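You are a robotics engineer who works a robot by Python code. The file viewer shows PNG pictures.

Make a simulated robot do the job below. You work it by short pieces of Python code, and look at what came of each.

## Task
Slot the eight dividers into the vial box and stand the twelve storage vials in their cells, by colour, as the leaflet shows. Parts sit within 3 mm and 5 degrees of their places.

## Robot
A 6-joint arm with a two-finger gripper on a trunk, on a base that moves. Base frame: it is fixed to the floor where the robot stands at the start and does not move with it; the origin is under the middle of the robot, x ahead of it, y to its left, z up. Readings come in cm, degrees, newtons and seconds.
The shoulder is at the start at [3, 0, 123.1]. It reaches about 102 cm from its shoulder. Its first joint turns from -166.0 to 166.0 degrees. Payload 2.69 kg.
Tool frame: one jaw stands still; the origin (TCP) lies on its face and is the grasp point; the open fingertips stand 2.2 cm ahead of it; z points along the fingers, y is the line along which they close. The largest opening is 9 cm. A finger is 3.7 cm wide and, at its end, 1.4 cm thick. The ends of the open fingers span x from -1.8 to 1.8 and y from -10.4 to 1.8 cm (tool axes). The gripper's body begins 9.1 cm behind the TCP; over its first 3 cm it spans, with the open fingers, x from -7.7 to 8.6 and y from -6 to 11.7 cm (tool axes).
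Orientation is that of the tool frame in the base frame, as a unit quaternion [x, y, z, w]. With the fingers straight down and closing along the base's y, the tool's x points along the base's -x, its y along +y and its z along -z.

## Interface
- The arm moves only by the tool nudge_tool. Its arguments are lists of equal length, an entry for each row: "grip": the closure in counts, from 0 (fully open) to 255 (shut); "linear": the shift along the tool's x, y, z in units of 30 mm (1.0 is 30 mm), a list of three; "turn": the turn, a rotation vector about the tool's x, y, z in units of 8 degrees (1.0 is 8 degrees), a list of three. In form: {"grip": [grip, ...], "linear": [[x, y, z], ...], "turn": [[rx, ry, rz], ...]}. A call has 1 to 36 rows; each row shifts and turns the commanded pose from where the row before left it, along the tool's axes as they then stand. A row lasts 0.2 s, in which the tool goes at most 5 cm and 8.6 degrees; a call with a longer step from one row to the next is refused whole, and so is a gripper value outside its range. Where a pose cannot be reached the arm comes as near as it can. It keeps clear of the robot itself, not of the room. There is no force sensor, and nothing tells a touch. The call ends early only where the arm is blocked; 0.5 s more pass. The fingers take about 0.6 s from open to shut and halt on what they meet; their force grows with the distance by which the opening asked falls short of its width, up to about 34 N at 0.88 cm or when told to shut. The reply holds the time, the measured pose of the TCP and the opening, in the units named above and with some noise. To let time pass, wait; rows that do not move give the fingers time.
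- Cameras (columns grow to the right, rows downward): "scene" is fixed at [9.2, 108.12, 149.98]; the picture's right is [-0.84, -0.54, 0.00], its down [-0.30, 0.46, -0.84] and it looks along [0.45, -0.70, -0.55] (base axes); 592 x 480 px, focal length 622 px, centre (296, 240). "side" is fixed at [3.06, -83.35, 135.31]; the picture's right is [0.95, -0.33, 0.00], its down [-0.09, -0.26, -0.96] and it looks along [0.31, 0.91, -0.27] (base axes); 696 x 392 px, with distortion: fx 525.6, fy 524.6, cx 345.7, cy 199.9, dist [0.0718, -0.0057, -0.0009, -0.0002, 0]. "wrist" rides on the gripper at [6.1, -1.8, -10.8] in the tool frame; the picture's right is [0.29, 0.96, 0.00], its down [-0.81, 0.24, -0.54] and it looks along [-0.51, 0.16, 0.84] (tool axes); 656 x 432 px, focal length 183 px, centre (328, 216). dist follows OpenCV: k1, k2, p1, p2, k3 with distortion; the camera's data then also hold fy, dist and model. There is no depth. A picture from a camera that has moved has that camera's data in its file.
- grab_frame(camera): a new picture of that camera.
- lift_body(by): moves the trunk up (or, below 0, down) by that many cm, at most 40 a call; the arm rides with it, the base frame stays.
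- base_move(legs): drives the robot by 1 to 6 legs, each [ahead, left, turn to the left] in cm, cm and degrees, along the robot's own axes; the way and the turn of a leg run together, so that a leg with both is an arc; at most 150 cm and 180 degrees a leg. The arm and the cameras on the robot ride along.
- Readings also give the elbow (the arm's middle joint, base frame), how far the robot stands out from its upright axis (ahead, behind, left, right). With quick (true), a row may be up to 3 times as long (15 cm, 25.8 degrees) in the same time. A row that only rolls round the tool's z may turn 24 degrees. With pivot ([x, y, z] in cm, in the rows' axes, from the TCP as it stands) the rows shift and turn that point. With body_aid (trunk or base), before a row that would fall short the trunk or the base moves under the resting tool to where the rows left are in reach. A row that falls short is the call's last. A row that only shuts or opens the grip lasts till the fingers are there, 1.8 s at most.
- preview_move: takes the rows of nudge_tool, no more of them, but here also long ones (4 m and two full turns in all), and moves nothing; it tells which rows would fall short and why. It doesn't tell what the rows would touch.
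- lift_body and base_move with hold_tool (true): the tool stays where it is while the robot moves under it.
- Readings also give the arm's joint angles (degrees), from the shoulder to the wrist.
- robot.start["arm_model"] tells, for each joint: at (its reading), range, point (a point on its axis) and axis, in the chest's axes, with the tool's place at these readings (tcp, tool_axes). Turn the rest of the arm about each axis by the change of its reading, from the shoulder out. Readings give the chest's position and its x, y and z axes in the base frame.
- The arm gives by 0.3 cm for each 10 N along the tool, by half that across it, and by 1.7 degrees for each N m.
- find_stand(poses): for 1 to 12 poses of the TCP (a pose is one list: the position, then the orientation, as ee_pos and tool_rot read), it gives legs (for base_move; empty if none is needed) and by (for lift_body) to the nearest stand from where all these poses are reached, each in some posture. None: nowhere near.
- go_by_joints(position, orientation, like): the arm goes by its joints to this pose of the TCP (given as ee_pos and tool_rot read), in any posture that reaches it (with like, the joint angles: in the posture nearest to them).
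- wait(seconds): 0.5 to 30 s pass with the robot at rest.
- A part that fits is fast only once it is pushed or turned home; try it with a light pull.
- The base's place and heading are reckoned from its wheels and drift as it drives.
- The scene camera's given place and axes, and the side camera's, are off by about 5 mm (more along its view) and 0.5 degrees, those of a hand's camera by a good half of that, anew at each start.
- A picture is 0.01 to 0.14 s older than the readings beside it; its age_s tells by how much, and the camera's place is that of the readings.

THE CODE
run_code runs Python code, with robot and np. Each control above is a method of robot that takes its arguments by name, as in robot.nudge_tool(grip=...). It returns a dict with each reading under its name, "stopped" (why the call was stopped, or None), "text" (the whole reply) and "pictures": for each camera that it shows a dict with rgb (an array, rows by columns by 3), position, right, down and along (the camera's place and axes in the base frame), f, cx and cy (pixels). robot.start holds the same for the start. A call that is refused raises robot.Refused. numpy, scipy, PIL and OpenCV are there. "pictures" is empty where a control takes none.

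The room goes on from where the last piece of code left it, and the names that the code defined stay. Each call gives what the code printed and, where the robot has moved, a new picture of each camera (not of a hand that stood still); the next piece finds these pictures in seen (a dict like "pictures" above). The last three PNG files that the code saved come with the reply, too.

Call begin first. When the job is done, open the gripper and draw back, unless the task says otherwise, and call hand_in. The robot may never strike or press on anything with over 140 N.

Request:
begin()

```text
The code runs in /workdir/runs/start0.
clock: 0.0
ee_pos: [21.19, 39.65, 119.39]
tool_rot: [0.0, 1.0, 0.0, -0.001]
width: 8.99
joint angles: [-65.4, 9.9, 0.0, 116.4, 0.0, 53.6, 65.4]
elbow: [7.53, 10.11, 162.52]
trunk travel left (down, up): [-30.0, 24.0]
robot x, y, heading: [0.05, 0.14, 0.1]
stands out: [30.5, 27.0, 51.6, 27.0]
chest position: [0.17, 0.25, 122.99]
chest axes: [[1.0, 0.0, -0.0012], [0.0, 1.0, -0.0017], [0.0012, 0.0017, 1.0]]
at 0 s; pictures: scene, wrist, side
```

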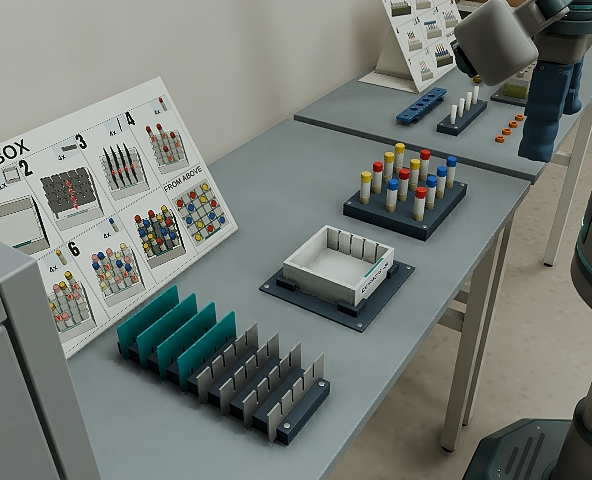

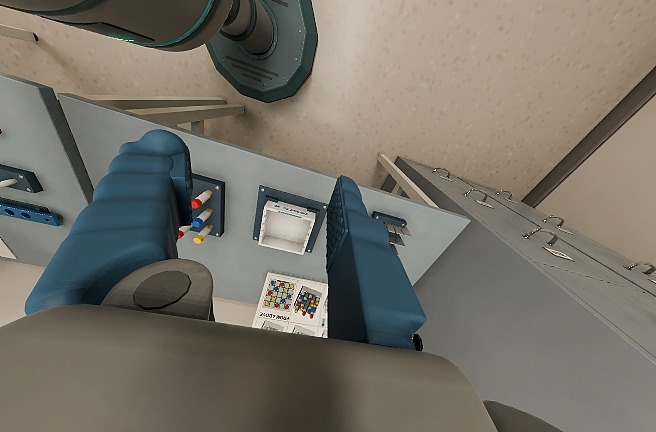

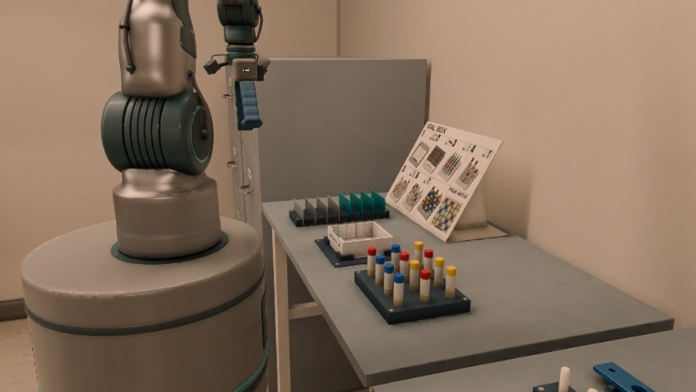

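```python
import cv2, json
from PIL import Image
s=robot.start
for k,v in s.items():
    if k!='pictures': print(k,':',v)
for c,p in s['pictures'].items():
    print(c,{k:v for k,v in p.items() if k!='rgb'})
def up(img,box,k,name):
    x0,y0,x1,y1=box
    im=Image.fromarray(img[y0:y1,x0:x1]).resize((int((x1-x0)*k),int((y1-y0)*k)),Image.LANCZOS)
    im.save(name)
up(s['pictures']['scene']['rgb'],(0,60,260,370),4,'a.png')
up(s['pictures']['scene']['rgb'],(100,200,430,460),4,'b.png')
up(s['pictures']['side']['rgb'],(270,110,530,340),5,'c.png')
```

```text
stopped : None
text : clock: 0.0
ee_pos: [21.19, 39.65, 119.39]
tool_rot: [0.0, 1.0, 0.0, -0.001]
width: 8.99
joint angles: [-65.4, 9.9, 0.0, 116.4, 0.0, 53.6, 65.4]
elbow: [7.53, 10.11, 162.52]
trunk travel left (down, up): [-30.0, 24.0]
robot x, y, heading: [0.05, 0.14, 0.1]
stands out: [30.5, 27.0, 51.6, 27.0]
chest position: [0.17, 0.25, 122.99]
chest axes: [[1.0, 0.0, -0.0012], [0.0, 1.0, -0.0017], [0.0012, 0.0017, 1.0]]
clock : 0.0
ee_pos : [21.19, 39.65, 119.39]
tool_rot : [0.0, 1.0, 0.0, -0.001]
width : 8.99
joint angles : [-65.4, 9.9, 0.0, 116.4, 0.0, 53.6, 65.4]
elbow : [7.53, 10.11, 162.52]
trunk travel left (down, up) : [-30.0, 24.0]
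robot x, y, heading : [0.05, 0.14, 0.1]
stands out : [30.5, 27.0, 51.6, 27.0]
chest position : [0.17, 0.25, 122.99]
chest axes : [[1.0, 0.0, -0.0012], [0.0, 1.0, -0.0017], [0.0012, 0.0017, 1.0]]
arm_model : {'at': [-65.38, 9.95, 0.0, 116.42, 0.0, 53.59, 65.38], 'range': [[-164.0, 164.0], [-84.0, 118.0], [0.0, 0.0], [2.0, 147.0], [-164.0, 164.0], [-115.0, 115.0], [-172.0, 172.0]], 'point': [[2.88, -0.18, -17.24], [2.86, -0.21, 0.07], [3.72, 1.68, 12.06], [7.35, 9.64, 39.36], [12.35, 20.55, 35.46], [20.91, 39.21, 20.4], [20.92, 39.22, 13.4]], 'axis': [[0.0012, 0.0017, -1.0], [-0.9091, 0.4166, -0.0004], [0.0, 0.0, 0.0], [-0.9091, 0.4166, -0.0004], [0.3361, 0.733, -0.5914], [-0.9091, 0.4166, -0.0003], [0.0014, 0.0023, -1.0]], 'slides': [False, False, False, False, False, False, False], 'tcp': [20.94, 39.26, -3.4], 'tool_axes': [[-1.0, 0.0, -0.0014], [0.0, 1.0, 0.0023], [0.0014, 0.0023, -1.0]]}
scene {'position': array([  9.2 , 108.12, 149.98]), 'right': array([-0.8412, -0.5407,  0.    ]), 'down': array([-0.2973,  0.4626, -0.8352]), 'along': array([ 0.4516, -0.7026, -0.5499]), 'f': 622.2, 'cx': 296.0, 'cy': 240.0, 'age_s': 0.075}
wrist {'position': array([ 15.08,  37.77, 130.29]), 'right': array([-2.868e-01,  9.580e-01, -7.000e-04]), 'down': array([0.8099, 0.2429, 0.5339]), 'along': array([ 0.5117,  0.1525, -0.8456]), 'f': 183.1, 'cx': 328.0, 'cy': 216.0, 'age_s': 0.085}
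side {'position': array([  3.06, -83.35, 135.31]), 'right': array([ 0.9452, -0.3266,  0.    ]), 'down': array([-0.0889, -0.2574, -0.9622]), 'along': array([ 0.3143,  0.9094, -0.2723]), 'f': 525.6, 'cx': 345.7, 'cy': 199.9, 'fy': 524.6, 'dist': array([ 0.0718, -0.0057, -0.0009, -0.0002,  0.    ]), 'model': 'radial', 'age_s': 0.079}
at 0 s; pictures: a.png, b.png, c.png
```

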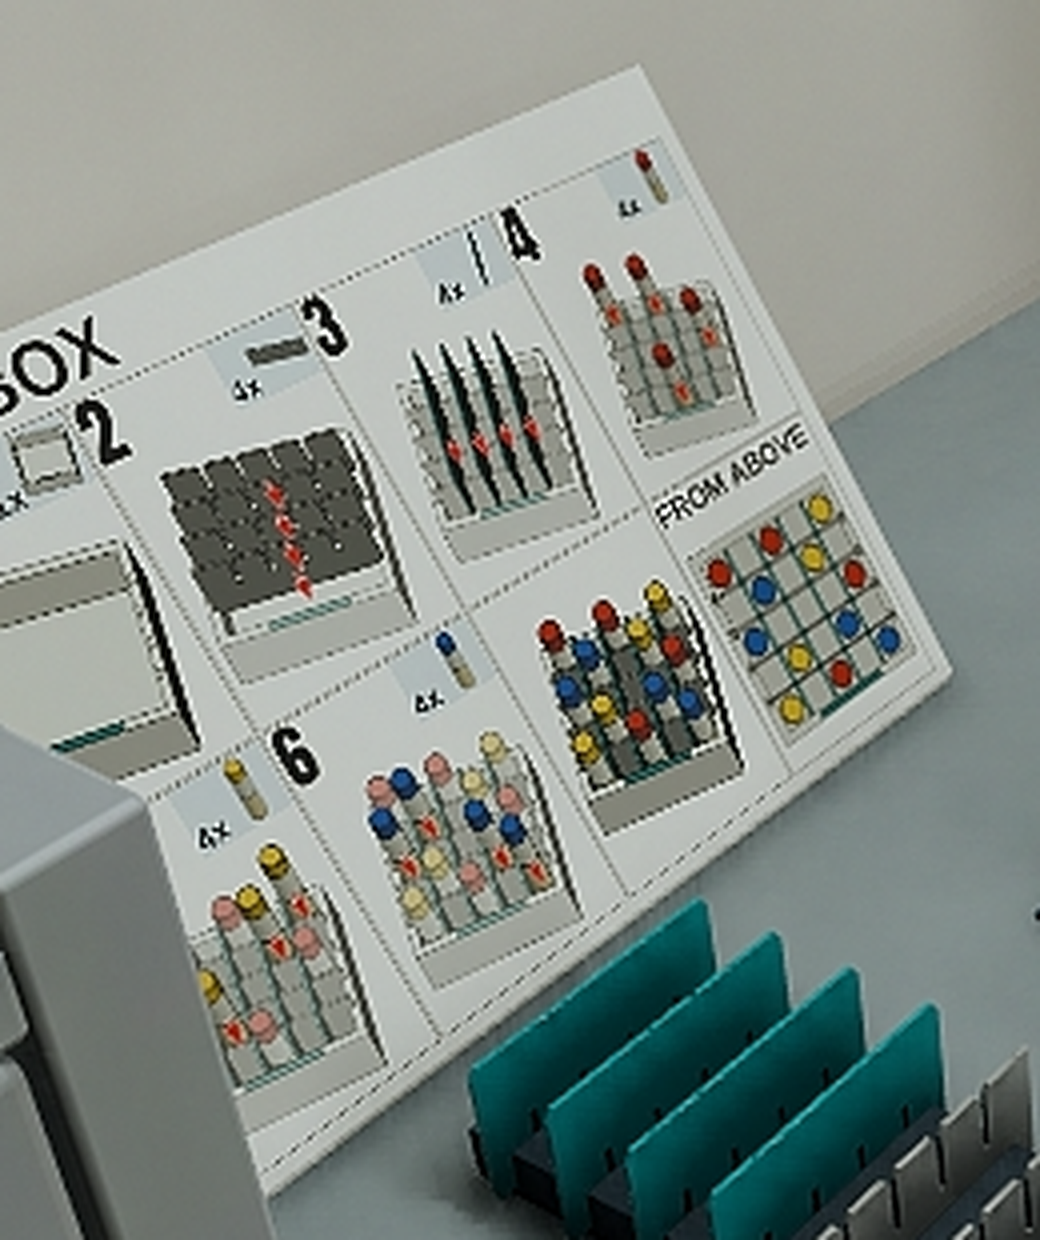

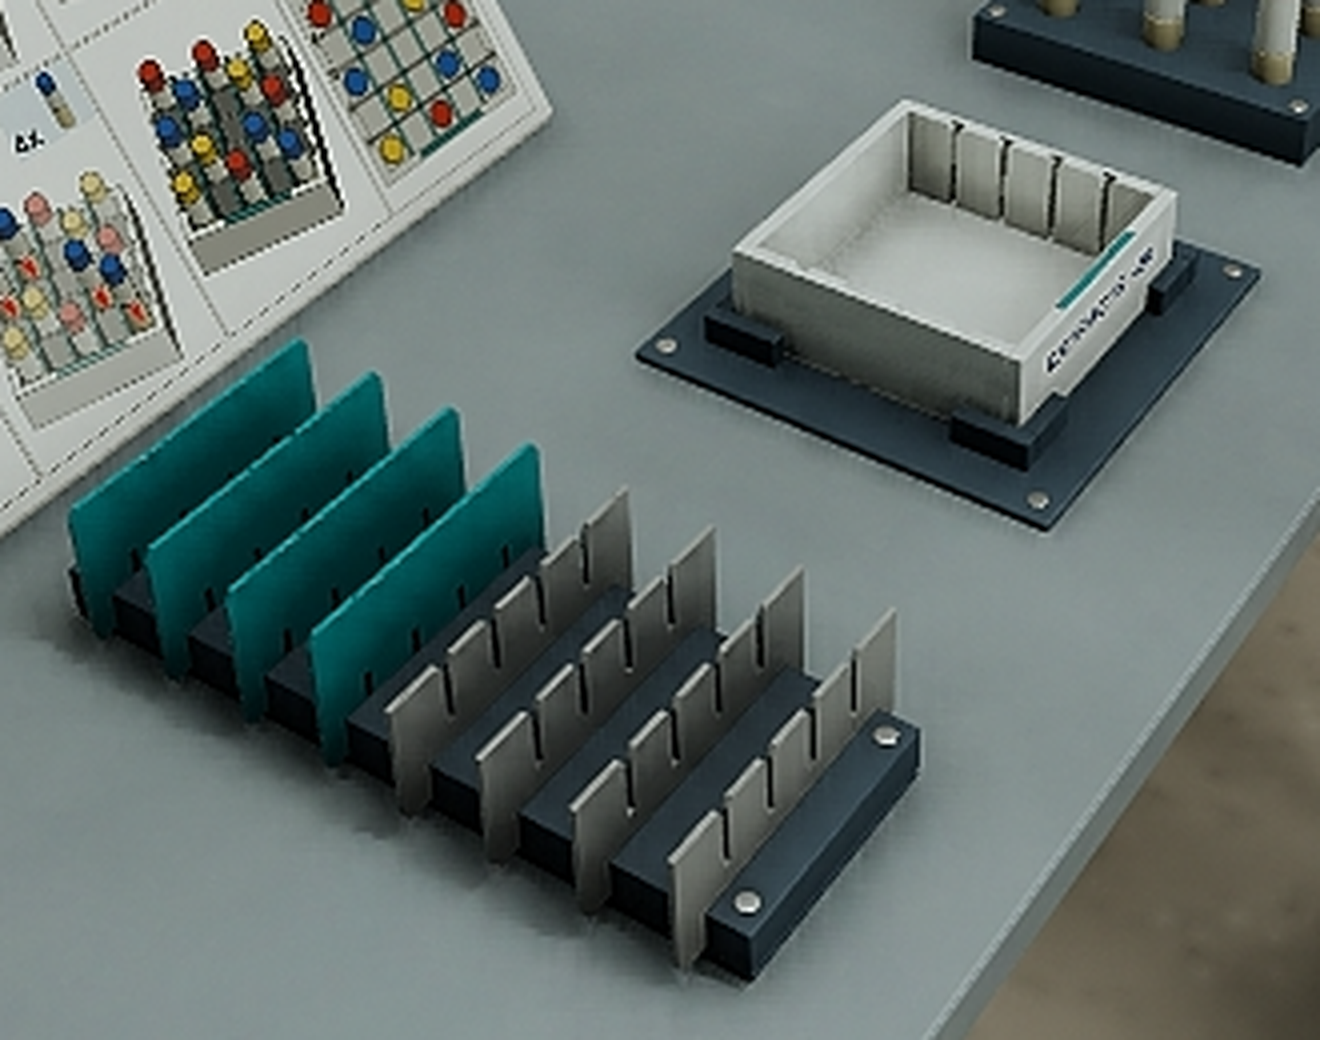

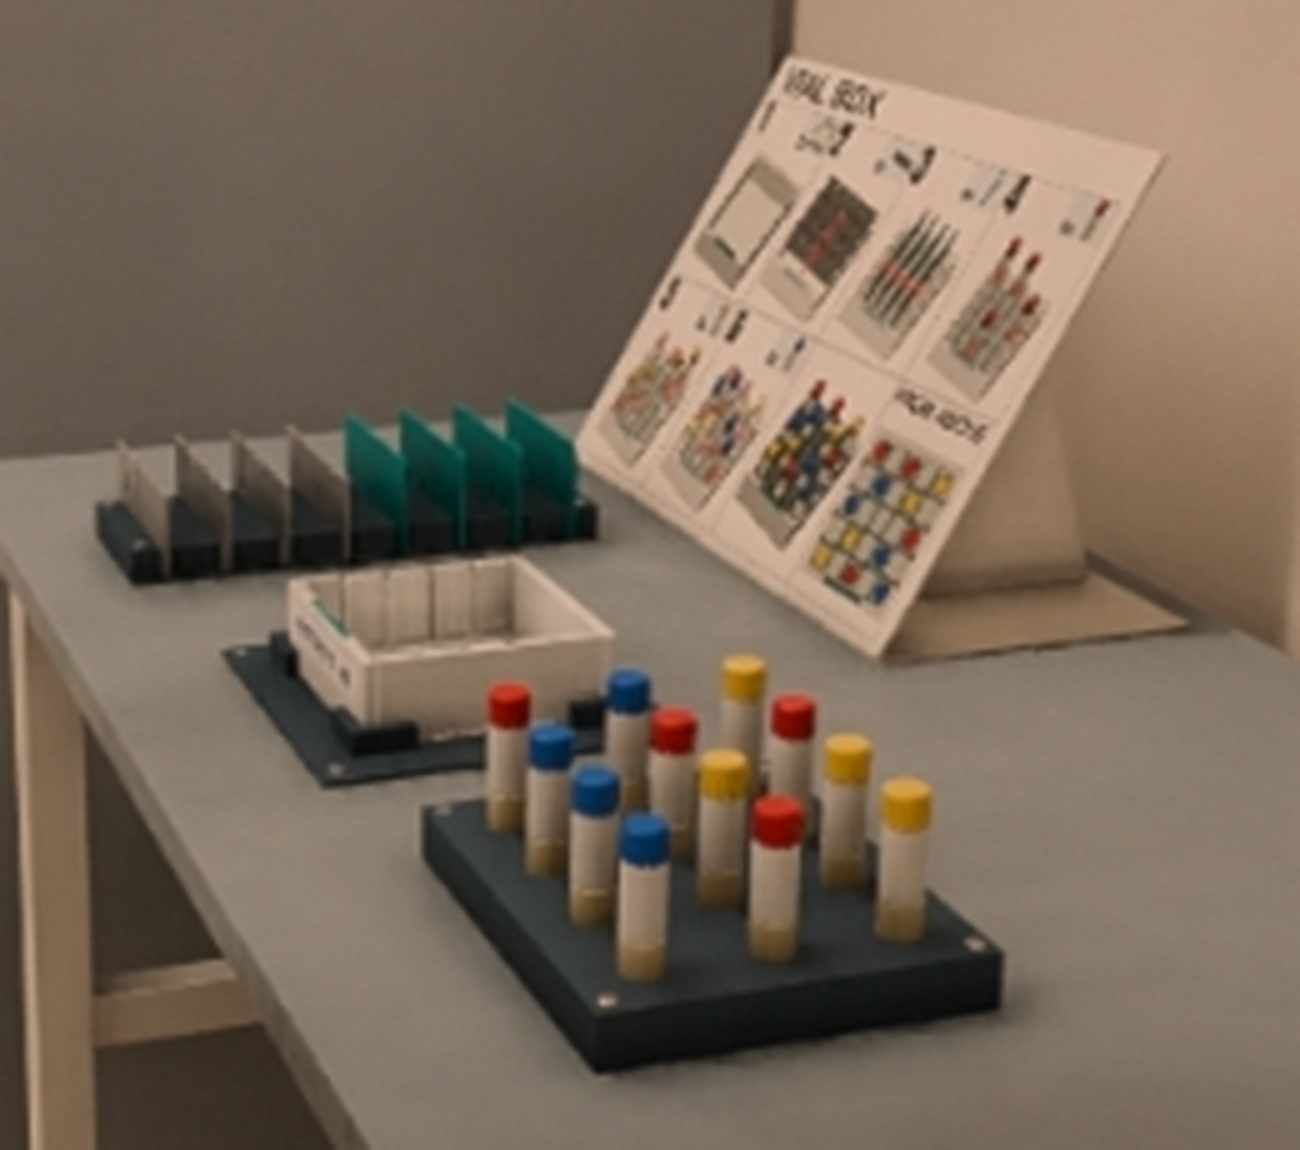

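```python
from scipy.spatial.transform import Rotation as Rot
from scipy.optimize import least_squares
def ray(p,u,v):
    if 'dist' in p:
        K=np.array([[p['f'],0,p['cx']],[0,p['fy'],p['cy']],[0,0,1]])
        x,y=cv2.undistortPoints(np.array([[[u,v]]],float),K,np.array(p['dist']))[0,0]
    else:
        x,y=(u-p['cx'])/p['f'],(v-p['cy'])/p['f']
    d=x*np.array(p['right'])+y*np.array(p['down'])+np.array(p['along'])
    return np.array(p['position'],float),d/np.linalg.norm(d)
def proj(p,X):
    X=np.atleast_2d(np.array(X,float))-p['position']
    x=X@p['right'];y=X@p['down'];z=X@p['along']
    x=x/z;y=y/z
    if 'dist' in p:
        k1,k2,p1,p2,k3=p['dist'];r2=x*x+y*y
        g=1+k1*r2+k2*r2*r2+k3*r2**3
        xd=x*g+2*p1*x*y+p2*(r2+2*x*x);yd=y*g+p1*(r2+2*y*y)+2*p2*x*y
        return np.c_[xd*p['f']+p['cx'],yd*p['fy']+p['cy']]
    return np.c_[x*p['f']+p['cx'],y*p['f']+p['cy']]
def tri(obs):
    A=np.zeros((3,3));b=np.zeros(3);rs=[]
    for p,u,v in obs:
        o,d=ray(p,u,v);M=np.eye(3)-np.outer(d,d);A+=M;b+=M@o;rs.append((o,M))
    X=np.linalg.solve(A,b)
    return X,[round(float(np.linalg.norm(M@(X-o))),2) for o,M in rs]
def onz(p,u,v,z):
    o,d=ray(p,u,v);return o+d*(z-o[2])/d[2]
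np.set_printoptions(precision=3,suppress=True,linewidth=160)
SC=s['pictures']['scene'];SD=s['pictures']['side']
B=lambda x,y:(SC,100+x/4,200+y/4)
A_=lambda x,y:(SC,x/4,60+y/4)
C=lambda x,y:(SD,270+x/5,110+y/5)
for n,o in dict(box_fr=[B(1175,195),C(365,660)],box_br=[B(905,100),C(615,635)],box_bl=[B(735,250),C(525,557)],box_fl=[B(1022,358),C(290,580)],
 screw_fr=[B(1234,271),C(335,770)],screw_fl=[B(1038,499),C(240,652)],
 grey1_r=[B(893,610),C(163,510)],grey1_l=[B(670,860),C(120,441)],teal4_l=[B(70,515),C(510,398)],teal1_l=[B(314,635),C(349,414)],
 rackscrew=[B(885,735),C(139,545)],
 leaf_tr=[A_(638,66),C(1165,152)],leaf_br=[A_(950,672),C(880,655)],
 vial=[(SC,452,158),C(645,825)],vial2=[(SC,400,145),C(907,788)],vial3=[(SC,366,173),C(744,664)],vial4=[(SC,421,189),C(510,692)]).items():
    print(n,*tri(o))
```

```text
box_fr [41.22  27.814 91.937] [0.49, 0.49]
box_br [54.181 27.653 91.903] [0.65, 0.65]
box_bl [54.577 40.669 91.702] [0.45, 0.45]
box_fl [41.47  40.71  91.792] [0.47, 0.47]
screw_fr [39.038 25.569 87.514] [0.56, 0.56]
screw_fl [39.353 42.813 87.324] [0.5, 0.5]
grey1_r [38.514 55.062 91.777] [0.59, 0.59]
grey1_l [38.853 67.903 92.216] [0.24, 0.24]
teal4_l [64.203 67.285 93.006] [0.28, 0.28]
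teal1_l [53.344 67.094 92.941] [0.3, 0.3]
rackscrew [37.47  57.508 88.914] [0.36, 0.36]
leaf_tr [ 86.219  31.836 113.534] [0.75, 0.75]
leaf_br [71.1   31.431 87.526] [0.61, 0.61]
vial [42.59  -1.363 95.829] [0.91, 0.91]
vial2 [53.66  -1.151 95.817] [0.96, 0.96]
vial3 [53.96  13.302 95.688] [0.89, 0.89]
vial4 [42.929 13.186 95.651] [0.77, 0.77]
at 0 s; pictures: none, as the robot has not moved
```

```python
def Rz(deg):  # fingers straight down; deg=0: tool y = base y
    return Rot.from_euler('z',deg,degrees=True)*Rot.from_quat([0,1,0,0])
poses=[]
for P,a in [((64,61,93),90),((64,61,105),90),((38,61,93),90),((48,34,93),0),((48,34,93),90),((42,-1,97),0),((54,-1,97),0),((54,-1,108),0)]:
    poses.append(list(P)+list(Rz(a).as_quat()))
r=robot.find_stand(poses=poses);print(r['text'])
for i in range(4):
    r=robot.grab_frame(camera='scene');print(r['text'])
# table edge
for uv in [(531,183),(325,478),(420,340)]: print(onz(SC,*uv,87))
# cabinet
print(onz(SC,100,478,87), onz(SD,262,203,87))
```

```text
legs: [[7.5, 30.0, 0.0]]
by: 0.0
taken
taken
taken
taken
[ 30.636 -18.162  87.   ]
[30.837 68.215 87.   ]
[30.942 40.364 87.   ]
[52.873 82.379 87.   ] [31.48  83.441 87.   ]
at 0 s; pictures: scene, wrist, side
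```

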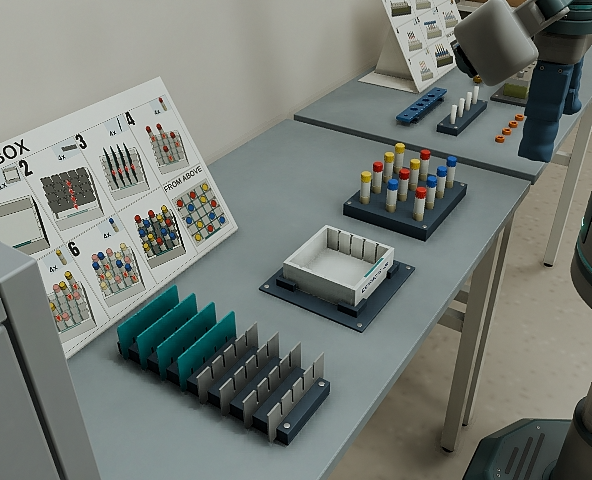

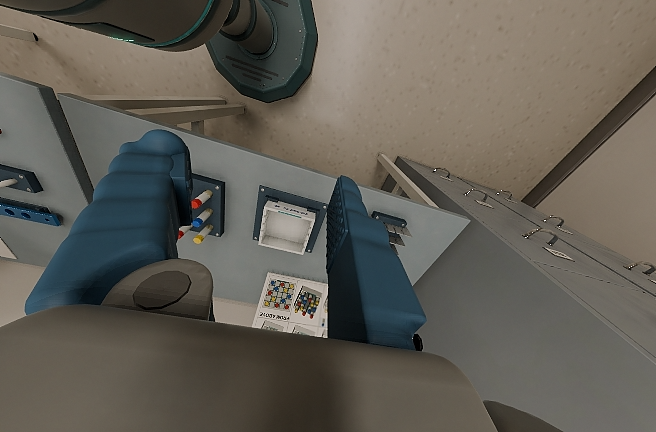

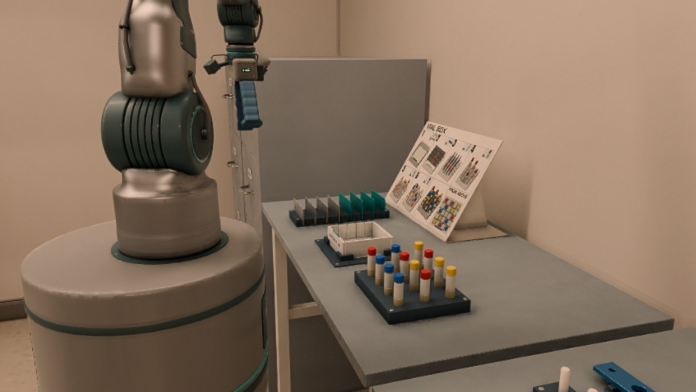

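```python
print('leg',onz(SC,449,452,0))
ST={'r':s}
def pose(r=None):
    r=r or ST['r']
    return np.array(r['ee_pos'],float),Rot.from_quat(r['tool_rot'])
def rows_to(P0,R0,P1,R1,step=3.0,astep=7.0,n=None):
    dR=(R0.inv()*R1).as_rotvec(degrees=True)
    d=np.array(P1,float)-P0
    if n is None: n=max(1,int(np.ceil(max(np.linalg.norm(d)/step,np.linalg.norm(dR)/astep)-1e-6)))
    lin=[];tur=[];Rc=R0
    for i in range(n):
        lin.append((Rc.inv().apply(d/n)/3).tolist());tur.append((dR/n/8).tolist())
        Rc=Rc*Rot.from_rotvec(dR/n,degrees=True)
    return lin,tur
P,R=pose()
lin,tur=rows_to(P,R,[38,12,119.4],Rz(0))
r=robot.nudge_tool(grip=[0]*len(lin),linear=lin,turn=tur);print(r['text']);print(r.keys())
r=robot.base_move(legs=[[2,31,0]]);print(r['text']);ST['r']=r
```

```text
leg [ 34.982 -13.726   0.   ]
clock: 3.4
ee_pos: [37.96, 11.94, 119.47]
tool_rot: [0.0, 1.0, 0.0, -0.001]
width: 8.99
joint angles: [-18.9, 1.5, 0.0, 127.0, -0.1, 51.5, 18.9]
elbow: [7.75, 1.62, 163.51]
joints allow a turn about the tool's z of: [150.0, -190.0]
trunk travel left (down, up): [-30.0, 24.0]
robot x, y, heading: [0.05, 0.14, 0.1]
stands out: [47.2, 27.0, 27.0, 27.0]
chest position: [0.21, -0.04, 123.09]
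chest axes: [[1.0, 0.0, -0.0016], [0.0, 1.0, -0.0004], [0.0016, 0.0004, 1.0]]
dict_keys(['stopped', 'text', 'clock', 'ee_pos', 'tool_rot', 'width', 'joint angles', 'elbow', "joints allow a turn about the tool's z of", 'trunk travel left (down, up)', 'robot x, y, heading', 'stands out', 'chest position', 'chest axes', 'pictures'])
clock: 5.9
ee_pos: [40.02, 43.65, 119.39]
tool_rot: [-0.001, 1.0, 0.0, -0.001]
width: 8.99
joint angles: [-18.9, 1.5, 0.0, 127.0, -0.1, 51.5, 18.9]
elbow: [9.75, 33.6, 163.61]
trunk travel left (down, up): [-30.0, 24.0]
robot x, y, heading: [2.1, 31.97, 0.2]
stands out: [47.3, 27.0, 27.0, 27.0]
chest position: [2.17, 31.8, 123.2]
chest axes: [[1.0, 0.0015, -0.0018], [-0.0015, 1.0, -0.0007], [0.0018, 0.0007, 1.0]]
at 6 s; pictures: scene, wrist, side
```

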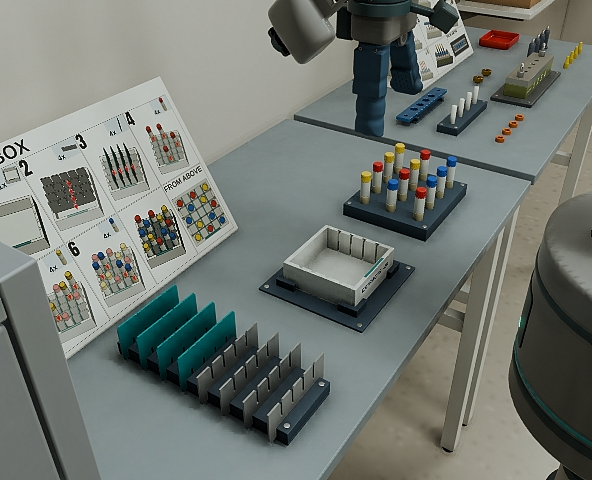

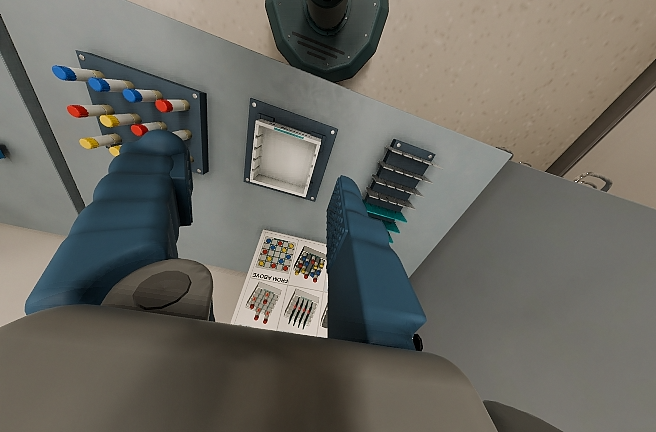

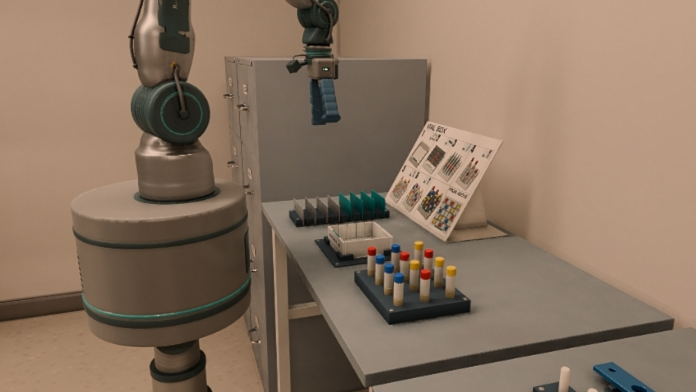

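```python
import pickle,os
LOG=[]
def do(lin,tur,grip,**k):
    r=robot.nudge_tool(grip=[int(grip)]*len(lin) if np.isscalar(grip) else grip,linear=lin,turn=tur,**k)
    ST['r']=r
    if r['stopped']: print('STOPPED',r['stopped'])
    return r
ST['g']=0
def go(P,R=None,step=3.0,astep=7.0,n=None,verbose=True):
    P0,R0=pose()
    if R is None: R=R0
    elif np.isscalar(R): R=Rz(R)
    lin,tur=rows_to(P0,R0,P,R,step,astep,n)
    for i in range(0,len(lin),36):
        r=do(lin[i:i+36],tur[i:i+36],ST['g'])
    P1,R1=pose()
    if verbose: print('at',P1,'err',P1-P,'rot err',(R1*R.inv()).as_rotvec(degrees=True),'w',r['width'])
    return r
for i in range(6):
    r=robot.wait(seconds=0.5);print(r['ee_pos'],r['tool_rot'],r['width'],r['joint angles'],r['chest position'])
r=robot.grab_frame(camera='wrist');print(r.keys());print({k:v for k,v in r['pictures']['wrist'].items() if k!='rgb'})
r=robot.grab_frame(camera='wrist');print({k:v for k,v in r['pictures']['wrist'].items() if k!='rgb'})
go([60,40,106],0)
r=robot.grab_frame(camera='wrist');Image.fromarray(r['pictures']['wrist']['rgb']).resize((1312,864),Image.LANCZOS).save('a.png')
```

```text
[39.92, 43.51, 119.5] [-0.001, 1.0, 0.0, -0.001] 8.99 [-18.8, 1.5, 0.0, 127.0, -0.1, 51.5, 18.9] [2.16, 31.75, 123.2]
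[39.91, 43.5, 119.5] [-0.001, 1.0, 0.0, -0.001] 8.99 [-18.8, 1.5, 0.0, 127.0, -0.1, 51.5, 18.9] [2.19, 31.73, 123.06]
[39.92, 43.51, 119.5] [-0.001, 1.0, 0.0, -0.001] 8.99 [-18.8, 1.5, 0.0, 127.0, -0.1, 51.5, 18.9] [2.19, 31.73, 123.06]
[39.92, 43.51, 119.5] [-0.001, 1.0, 0.0, -0.001] 8.99 [-18.8, 1.5, 0.0, 127.0, -0.1, 51.5, 18.9] [2.19, 31.74, 123.06]
[39.92, 43.51, 119.5] [-0.001, 1.0, 0.0, -0.001] 8.99 [-18.8, 1.5, 0.0, 127.0, -0.1, 51.5, 18.9] [2.19, 31.74, 123.06]
[39.92, 43.51, 119.5] [-0.001, 1.0, 0.0, -0.001] 8.99 [-18.8, 1.5, 0.0, 127.0, -0.1, 51.5, 18.9] [2.19, 31.74, 123.06]
dict_keys(['stopped', 'text', 'taken', 'pictures'])
{'position': array([ 33.81,  41.8 , 130.28]), 'right': array([-0.289,  0.957, -0.001]), 'down': array([0.809, 0.245, 0.534]), 'along': array([ 0.511,  0.154, -0.846]), 'f': 183.1, 'cx': 328.0, 'cy': 216.0, 'age_s': 0.104}
{'position': array([ 33.81,  41.8 , 130.28]), 'right': array([-0.289,  0.957, -0.001]), 'down': array([0.809, 0.245, 0.534]), 'along': array([ 0.511,  0.154, -0.846]), 'f': 183.1, 'cx': 328.0, 'cy': 216.0, 'age_s': 0.104}
at [ 59.82  40.01 106.06] err [-0.18  0.01  0.06] rot err [-0.115  0.229  0.115] w 8.99
at 11 s; pictures: scene, wrist, side, a.png
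```

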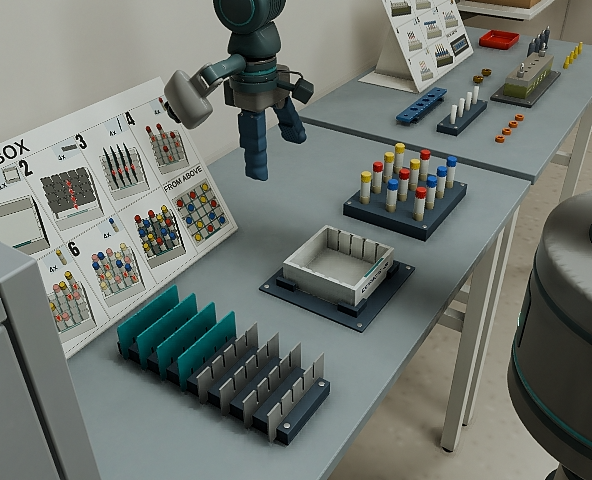

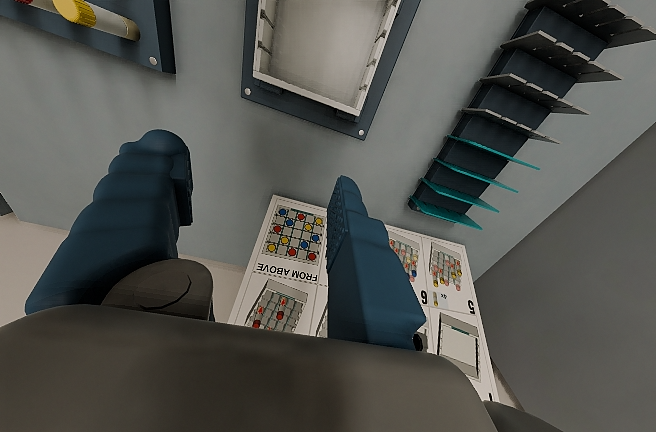

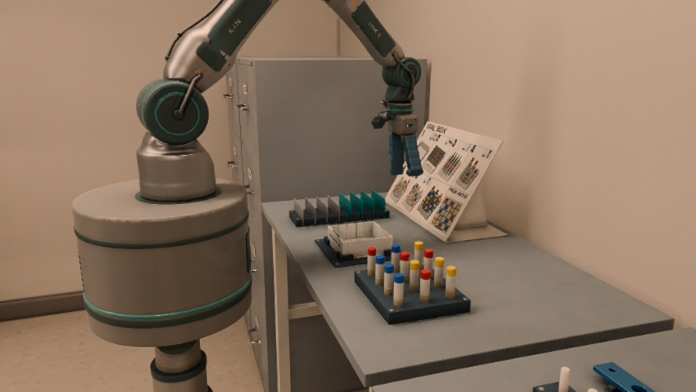

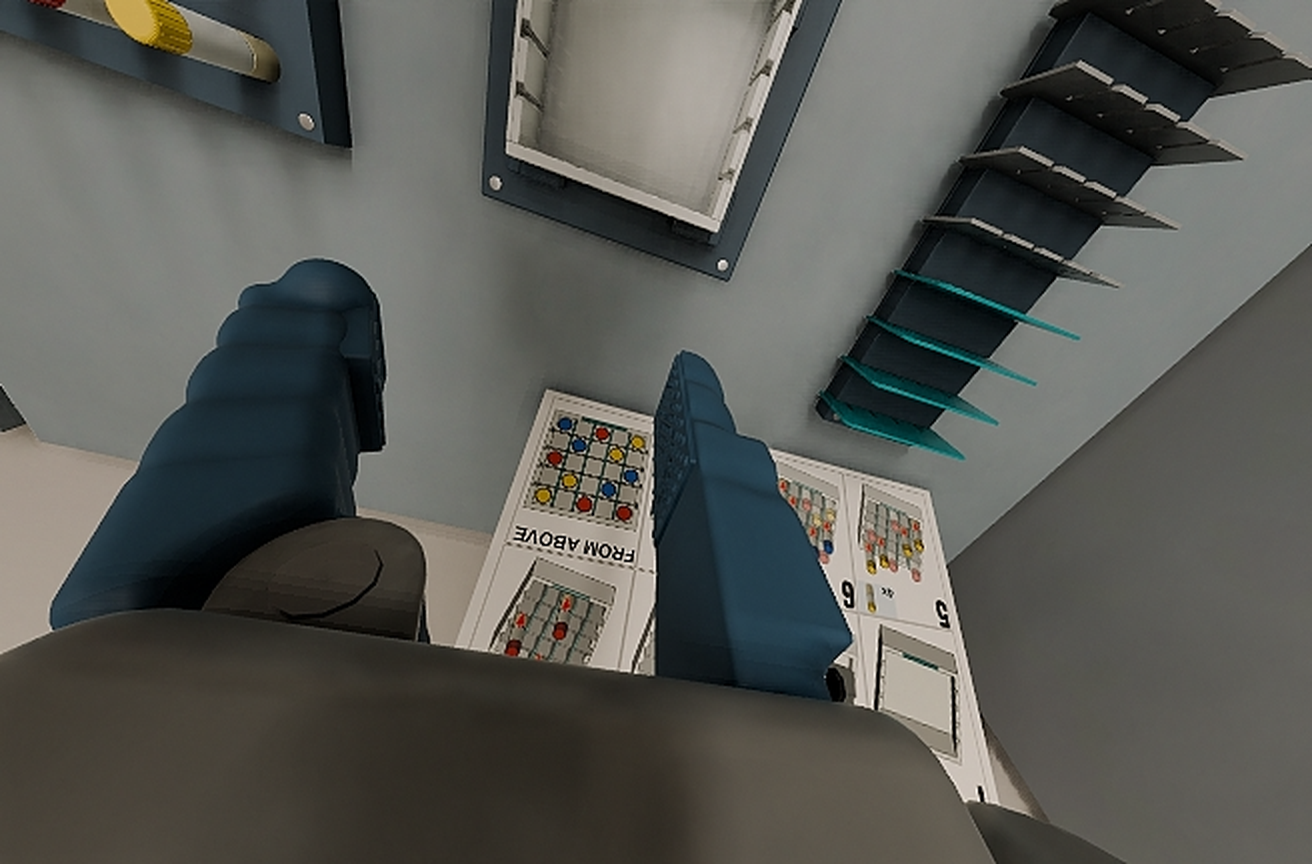

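```python
def snap(cam='wrist',tag=None):
    p=robot.grab_frame(camera=cam)['pictures'][cam]
    p['state']={k:v for k,v in ST['r'].items() if k not in('pictures','text')}
    p['tag']=tag;p['cam']=cam
    LOG.append(p);return p
def show(p,box=None,k=2,name='a.png'):
    img=p['rgb'] if isinstance(p,dict) else p
    if box is None: box=(0,0,img.shape[1],img.shape[0])
    up(img,box,k,name)
def grip(g,n=1):
    ST['g']=int(g)
    r=do([[0,0,0]]*n,[[0,0,0]]*n,g);return r['width']
p=snap();show(p,(240,185,350,300),8,'a.png')
go([60,40,106],0);go([60,40,106],0)
go([48,34,103],0);go([48,34,103],0)
p=snap();show(p,name='b.png')
for g in (128,200,220,235,245,255): print(g,grip(g))
p=snap();show(p,name='c.png')
```

```text
at [ 60.22  39.98 106.  ] err [ 0.22 -0.02  0.  ] rot err [-0.115  0.115  0.115] w 8.99
at [ 59.81  39.91 106.01] err [-0.19 -0.09  0.01] rot err [ 0.115 -0.229  0.115] w 8.99
at [ 48.16  34.03 102.98] err [ 0.16  0.03 -0.02] rot err [ 0.115  0.    -0.458] w 8.99
at [ 47.98  33.95 102.97] err [-0.02 -0.05 -0.03] rot err [0.    0.    0.229] w 8.99
128 4.44
200 1.93
220 1.23
235 0.69
245 0.34
255 0.0
at 18 s; pictures: scene, wrist, side, a.png, b.png, c.png
```

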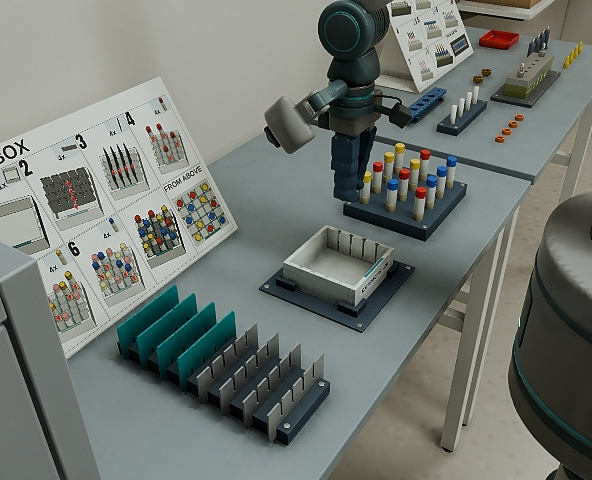

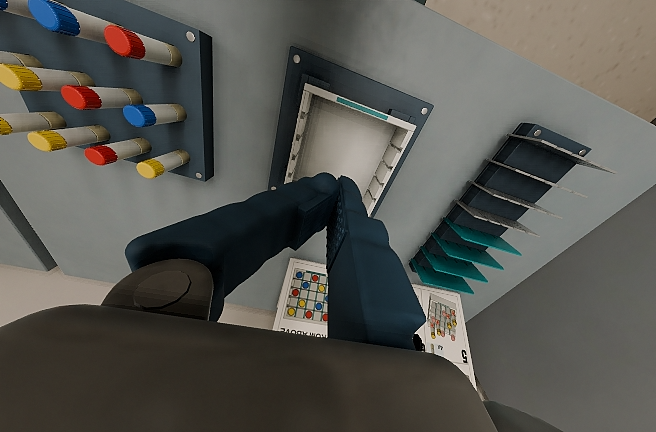

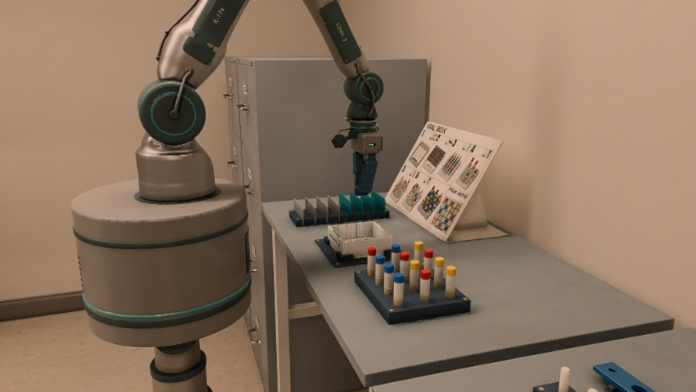

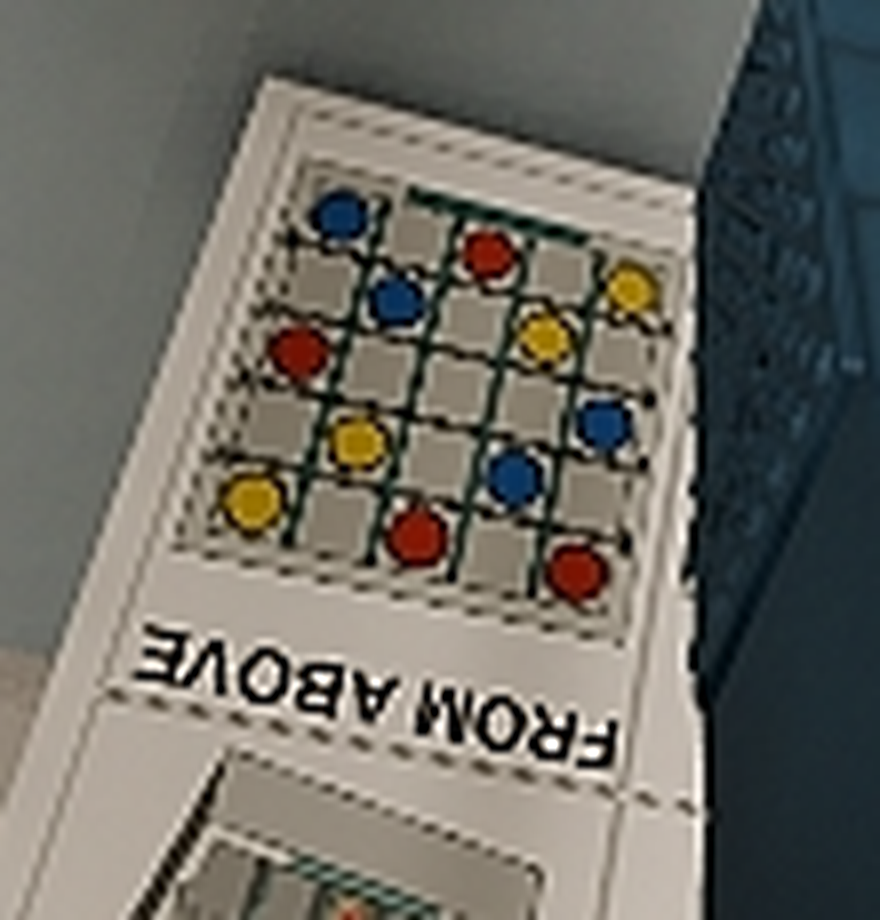

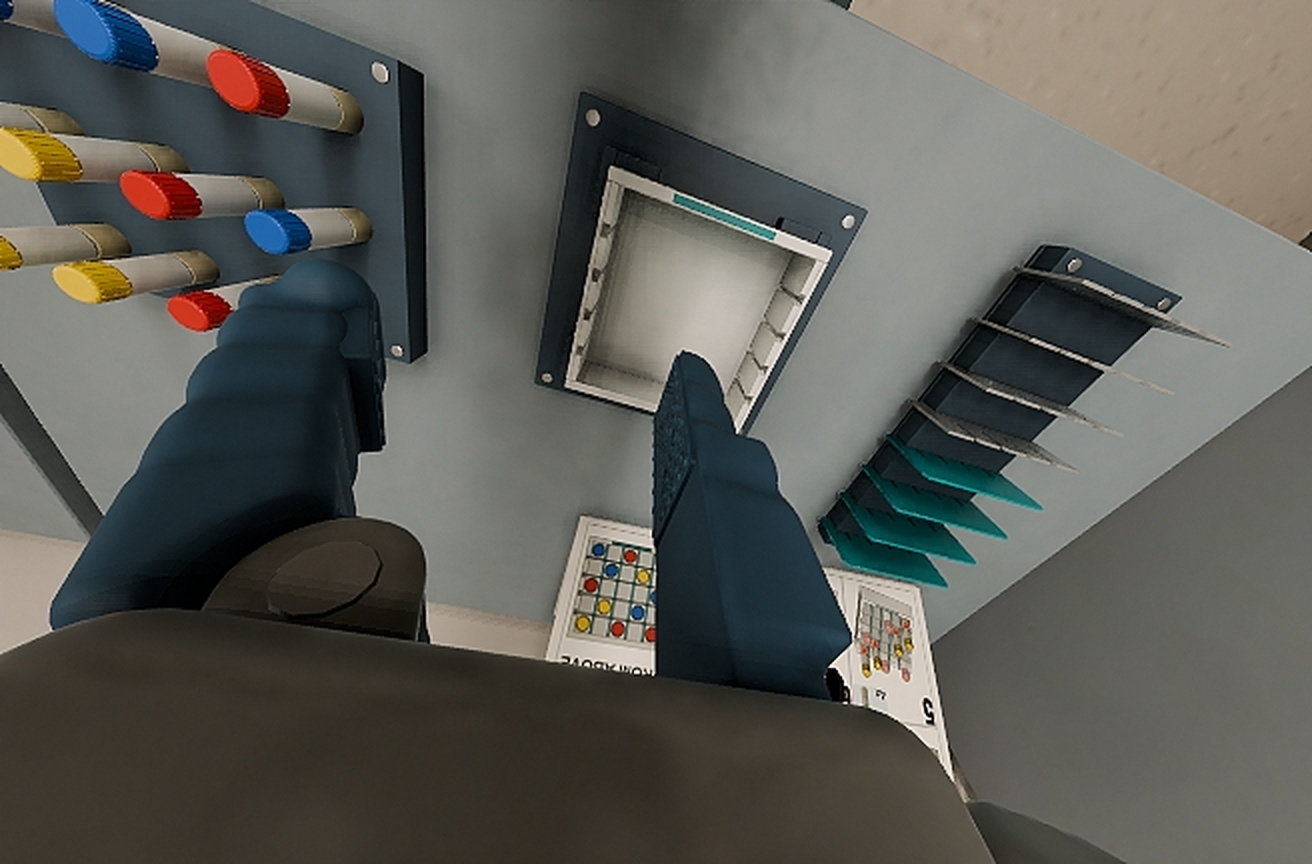

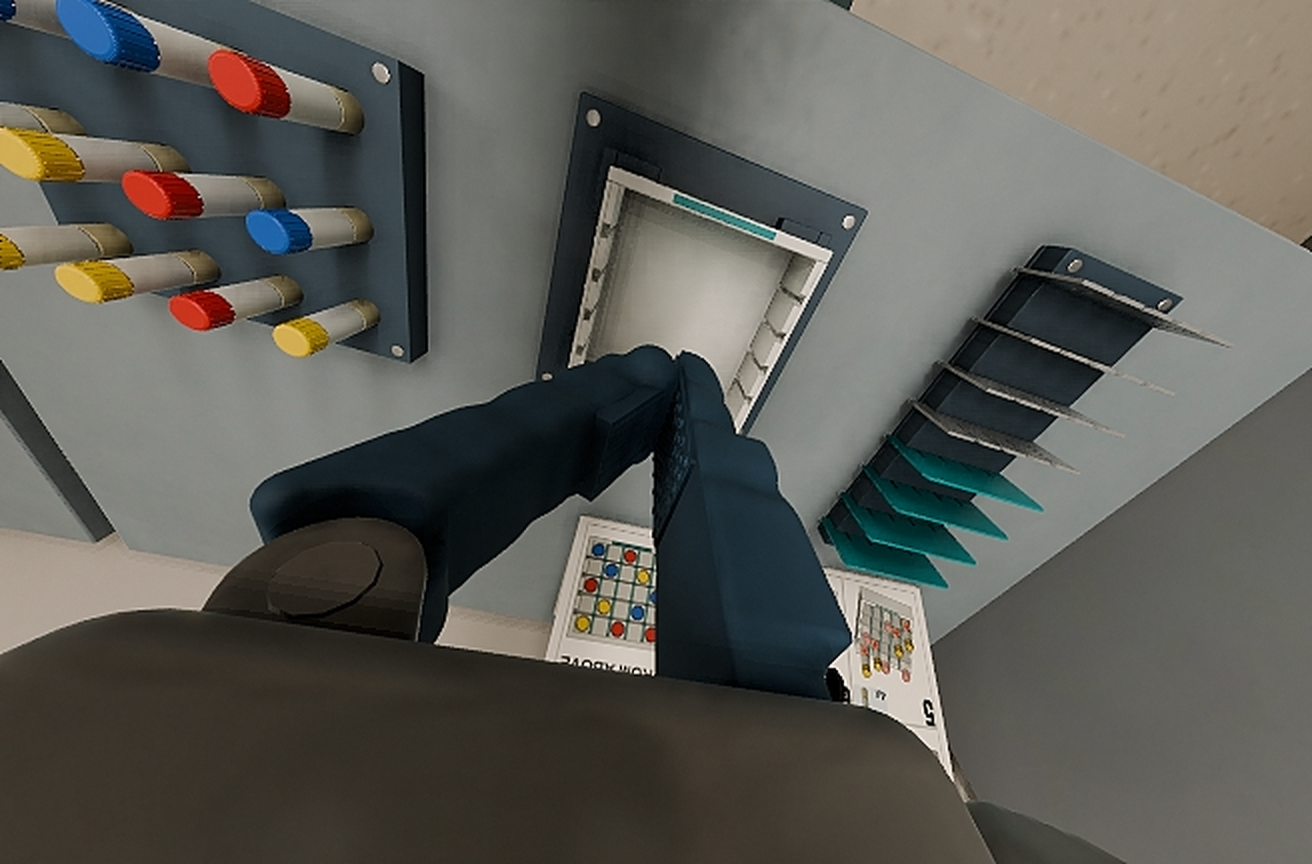

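```python
def pr(t,r): print(t,r['clock'],r['ee_pos'],r['tool_rot'],r['joint angles'],r['chest position'])
pr('now',ST['r'])
for i in range(3): pr('zero',do([[0,0,0]],[[0,0,0]],255))
pr('wait',robot.wait(seconds=1))
for d in (0.1,0.1,0.1,-0.1,-0.1,-0.1):
    pr('x%+.2f'%d,do([[-d/3,0,0]],[[0,0,0]],255))
    pr('  wait',robot.wait(seconds=0.6))
for d in (0.1,0.1,-0.1,-0.1):
    pr('y%+.2f'%d,do([[0,d/3,0]],[[0,0,0]],255))
    pr('  wait',robot.wait(seconds=0.6))
```

```text
now 18.4 [47.96, 33.99, 102.99] [-0.001, 1.0, -0.001, -0.001] [-3.2, 25.8, 0.0, 125.5, -0.2, 28.6, 3.4] [2.34, 31.66, 123.13]
zero 18.7 [47.96, 33.99, 102.98] [-0.001, 1.0, -0.001, -0.001] [-3.2, 25.8, 0.0, 125.5, -0.2, 28.6, 3.4] [2.34, 31.66, 123.13]
zero 19.0 [47.96, 33.99, 102.98] [-0.001, 1.0, -0.001, -0.001] [-3.2, 25.8, 0.0, 125.5, -0.2, 28.6, 3.4] [2.34, 31.66, 123.13]
zero 19.3 [47.96, 33.99, 102.98] [-0.001, 1.0, -0.001, -0.001] [-3.2, 25.8, 0.0, 125.5, -0.2, 28.6, 3.4] [2.34, 31.66, 123.13]
wait 20.3 [47.96, 33.99, 102.98] [-0.001, 1.0, -0.001, -0.001] [-3.2, 25.8, 0.0, 125.5, -0.2, 28.6, 3.4] [2.34, 31.66, 123.13]
x+0.10 20.7 [48.08, 34.09, 103.05] [-0.001, 1.0, -0.001, -0.001] [-3.2, 26.0, 0.0, 125.3, -0.2, 28.7, 3.4] [2.34, 31.66, 123.13]
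  wait 21.3 [48.08, 34.1, 103.05] [-0.001, 1.0, -0.001, -0.001] [-3.2, 25.9, 0.0, 125.3, -0.2, 28.7, 3.4] [2.34, 31.66, 123.13]
x+0.10 22.0 [48.14, 34.05, 103.05] [-0.002, 1.0, -0.001, -0.001] [-3.2, 26.0, 0.0, 125.1, -0.2, 28.9, 3.3] [2.34, 31.66, 123.13]
  wait 22.6 [48.17, 34.12, 102.96] [-0.001, 1.0, -0.001, -0.001] [-3.2, 26.1, 0.0, 125.1, -0.2, 28.8, 3.3] [2.34, 31.66, 123.13]
x+0.10 23.0 [48.19, 33.99, 103.02] [-0.001, 1.0, -0.001, -0.001] [-3.2, 26.2, 0.0, 124.9, -0.2, 28.9, 3.3] [2.34, 31.66, 123.13]
  wait 23.6 [48.18, 33.99, 103.02] [-0.001, 1.0, -0.001, -0.001] [-3.2, 26.2, 0.0, 124.9, -0.2, 28.9, 3.3] [2.34, 31.66, 123.13]
x-0.10 24.1 [48.14, 34.05, 102.86] [-0.002, 1.0, -0.001, -0.001] [-3.2, 26.1, 0.0, 125.1, -0.2, 28.7, 3.3] [2.34, 31.66, 123.13]
  wait 24.7 [48.15, 34.05, 102.87] [-0.002, 1.0, -0.001, -0.001] [-3.2, 26.1, 0.0, 125.1, -0.2, 28.8, 3.3] [2.34, 31.66, 123.13]
x-0.10 25.2 [48.0, 33.96, 102.81] [-0.001, 1.0, -0.001, -0.001] [-3.2, 26.0, 0.0, 125.3, -0.2, 28.6, 3.3] [2.34, 31.66, 123.13]
  wait 25.8 [48.01, 33.96, 102.81] [-0.001, 1.0, -0.001, -0.001] [-3.2, 26.0, 0.0, 125.3, -0.2, 28.6, 3.3] [2.34, 31.66, 123.13]
x-0.10 26.5 [48.04, 34.17, 103.11] [-0.001, 1.0, -0.001, -0.001] [-3.2, 25.9, 0.0, 125.3, -0.2, 28.7, 3.4] [2.33, 31.66, 123.13]
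  wait 27.1 [48.07, 34.13, 103.1] [-0.001, 1.0, -0.001, -0.001] [-3.2, 25.9, 0.0, 125.3, -0.2, 28.7, 3.3] [2.34, 31.66, 123.13]
y+0.10 27.7 [47.97, 34.1, 103.0] [-0.001, 1.0, -0.001, -0.001] [-3.3, 25.8, 0.0, 125.4, -0.2, 28.8, 3.4] [2.35, 31.65, 123.13]
  wait 28.3 [47.95, 34.1, 103.0] [-0.001, 1.0, -0.001, -0.001] [-3.3, 25.8, 0.0, 125.4, -0.2, 28.8, 3.4] [2.34, 31.66, 123.13]
y+0.10 28.8 [47.96, 34.24, 103.06] [-0.001, 1.0, -0.001, -0.001] [-3.4, 26.0, 0.0, 125.3, -0.3, 28.7, 3.6] [2.35, 31.66, 123.13]
  wait 29.4 [47.95, 34.23, 103.08] [-0.001, 1.0, -0.001, -0.001] [-3.4, 25.9, 0.0, 125.3, -0.2, 28.7, 3.5] [2.34, 31.66, 123.13]
y-0.10 29.9 [47.84, 34.13, 103.09] [-0.002, 1.0, -0.001, -0.001] [-3.3, 25.8, 0.0, 125.4, -0.2, 28.7, 3.4] [2.33, 31.65, 123.13]
  wait 30.5 [47.85, 34.14, 103.08] [-0.001, 1.0, -0.001, -0.001] [-3.3, 25.8, 0.0, 125.4, -0.2, 28.7, 3.4] [2.34, 31.66, 123.13]
y-0.10 31.1 [47.9, 34.02, 102.88] [-0.002, 1.0, -0.001, -0.001] [-3.1, 25.9, 0.0, 125.5, -0.2, 28.5, 3.2] [2.34, 31.66, 123.13]
  wait 31.7 [47.9, 34.01, 102.89] [-0.001, 1.0, -0.001, -0.001] [-3.1, 25.9, 0.0, 125.5, -0.2, 28.5, 3.2] [2.34, 31.66, 123.13]
at 32 s; pictures: scene, wrist, side
```

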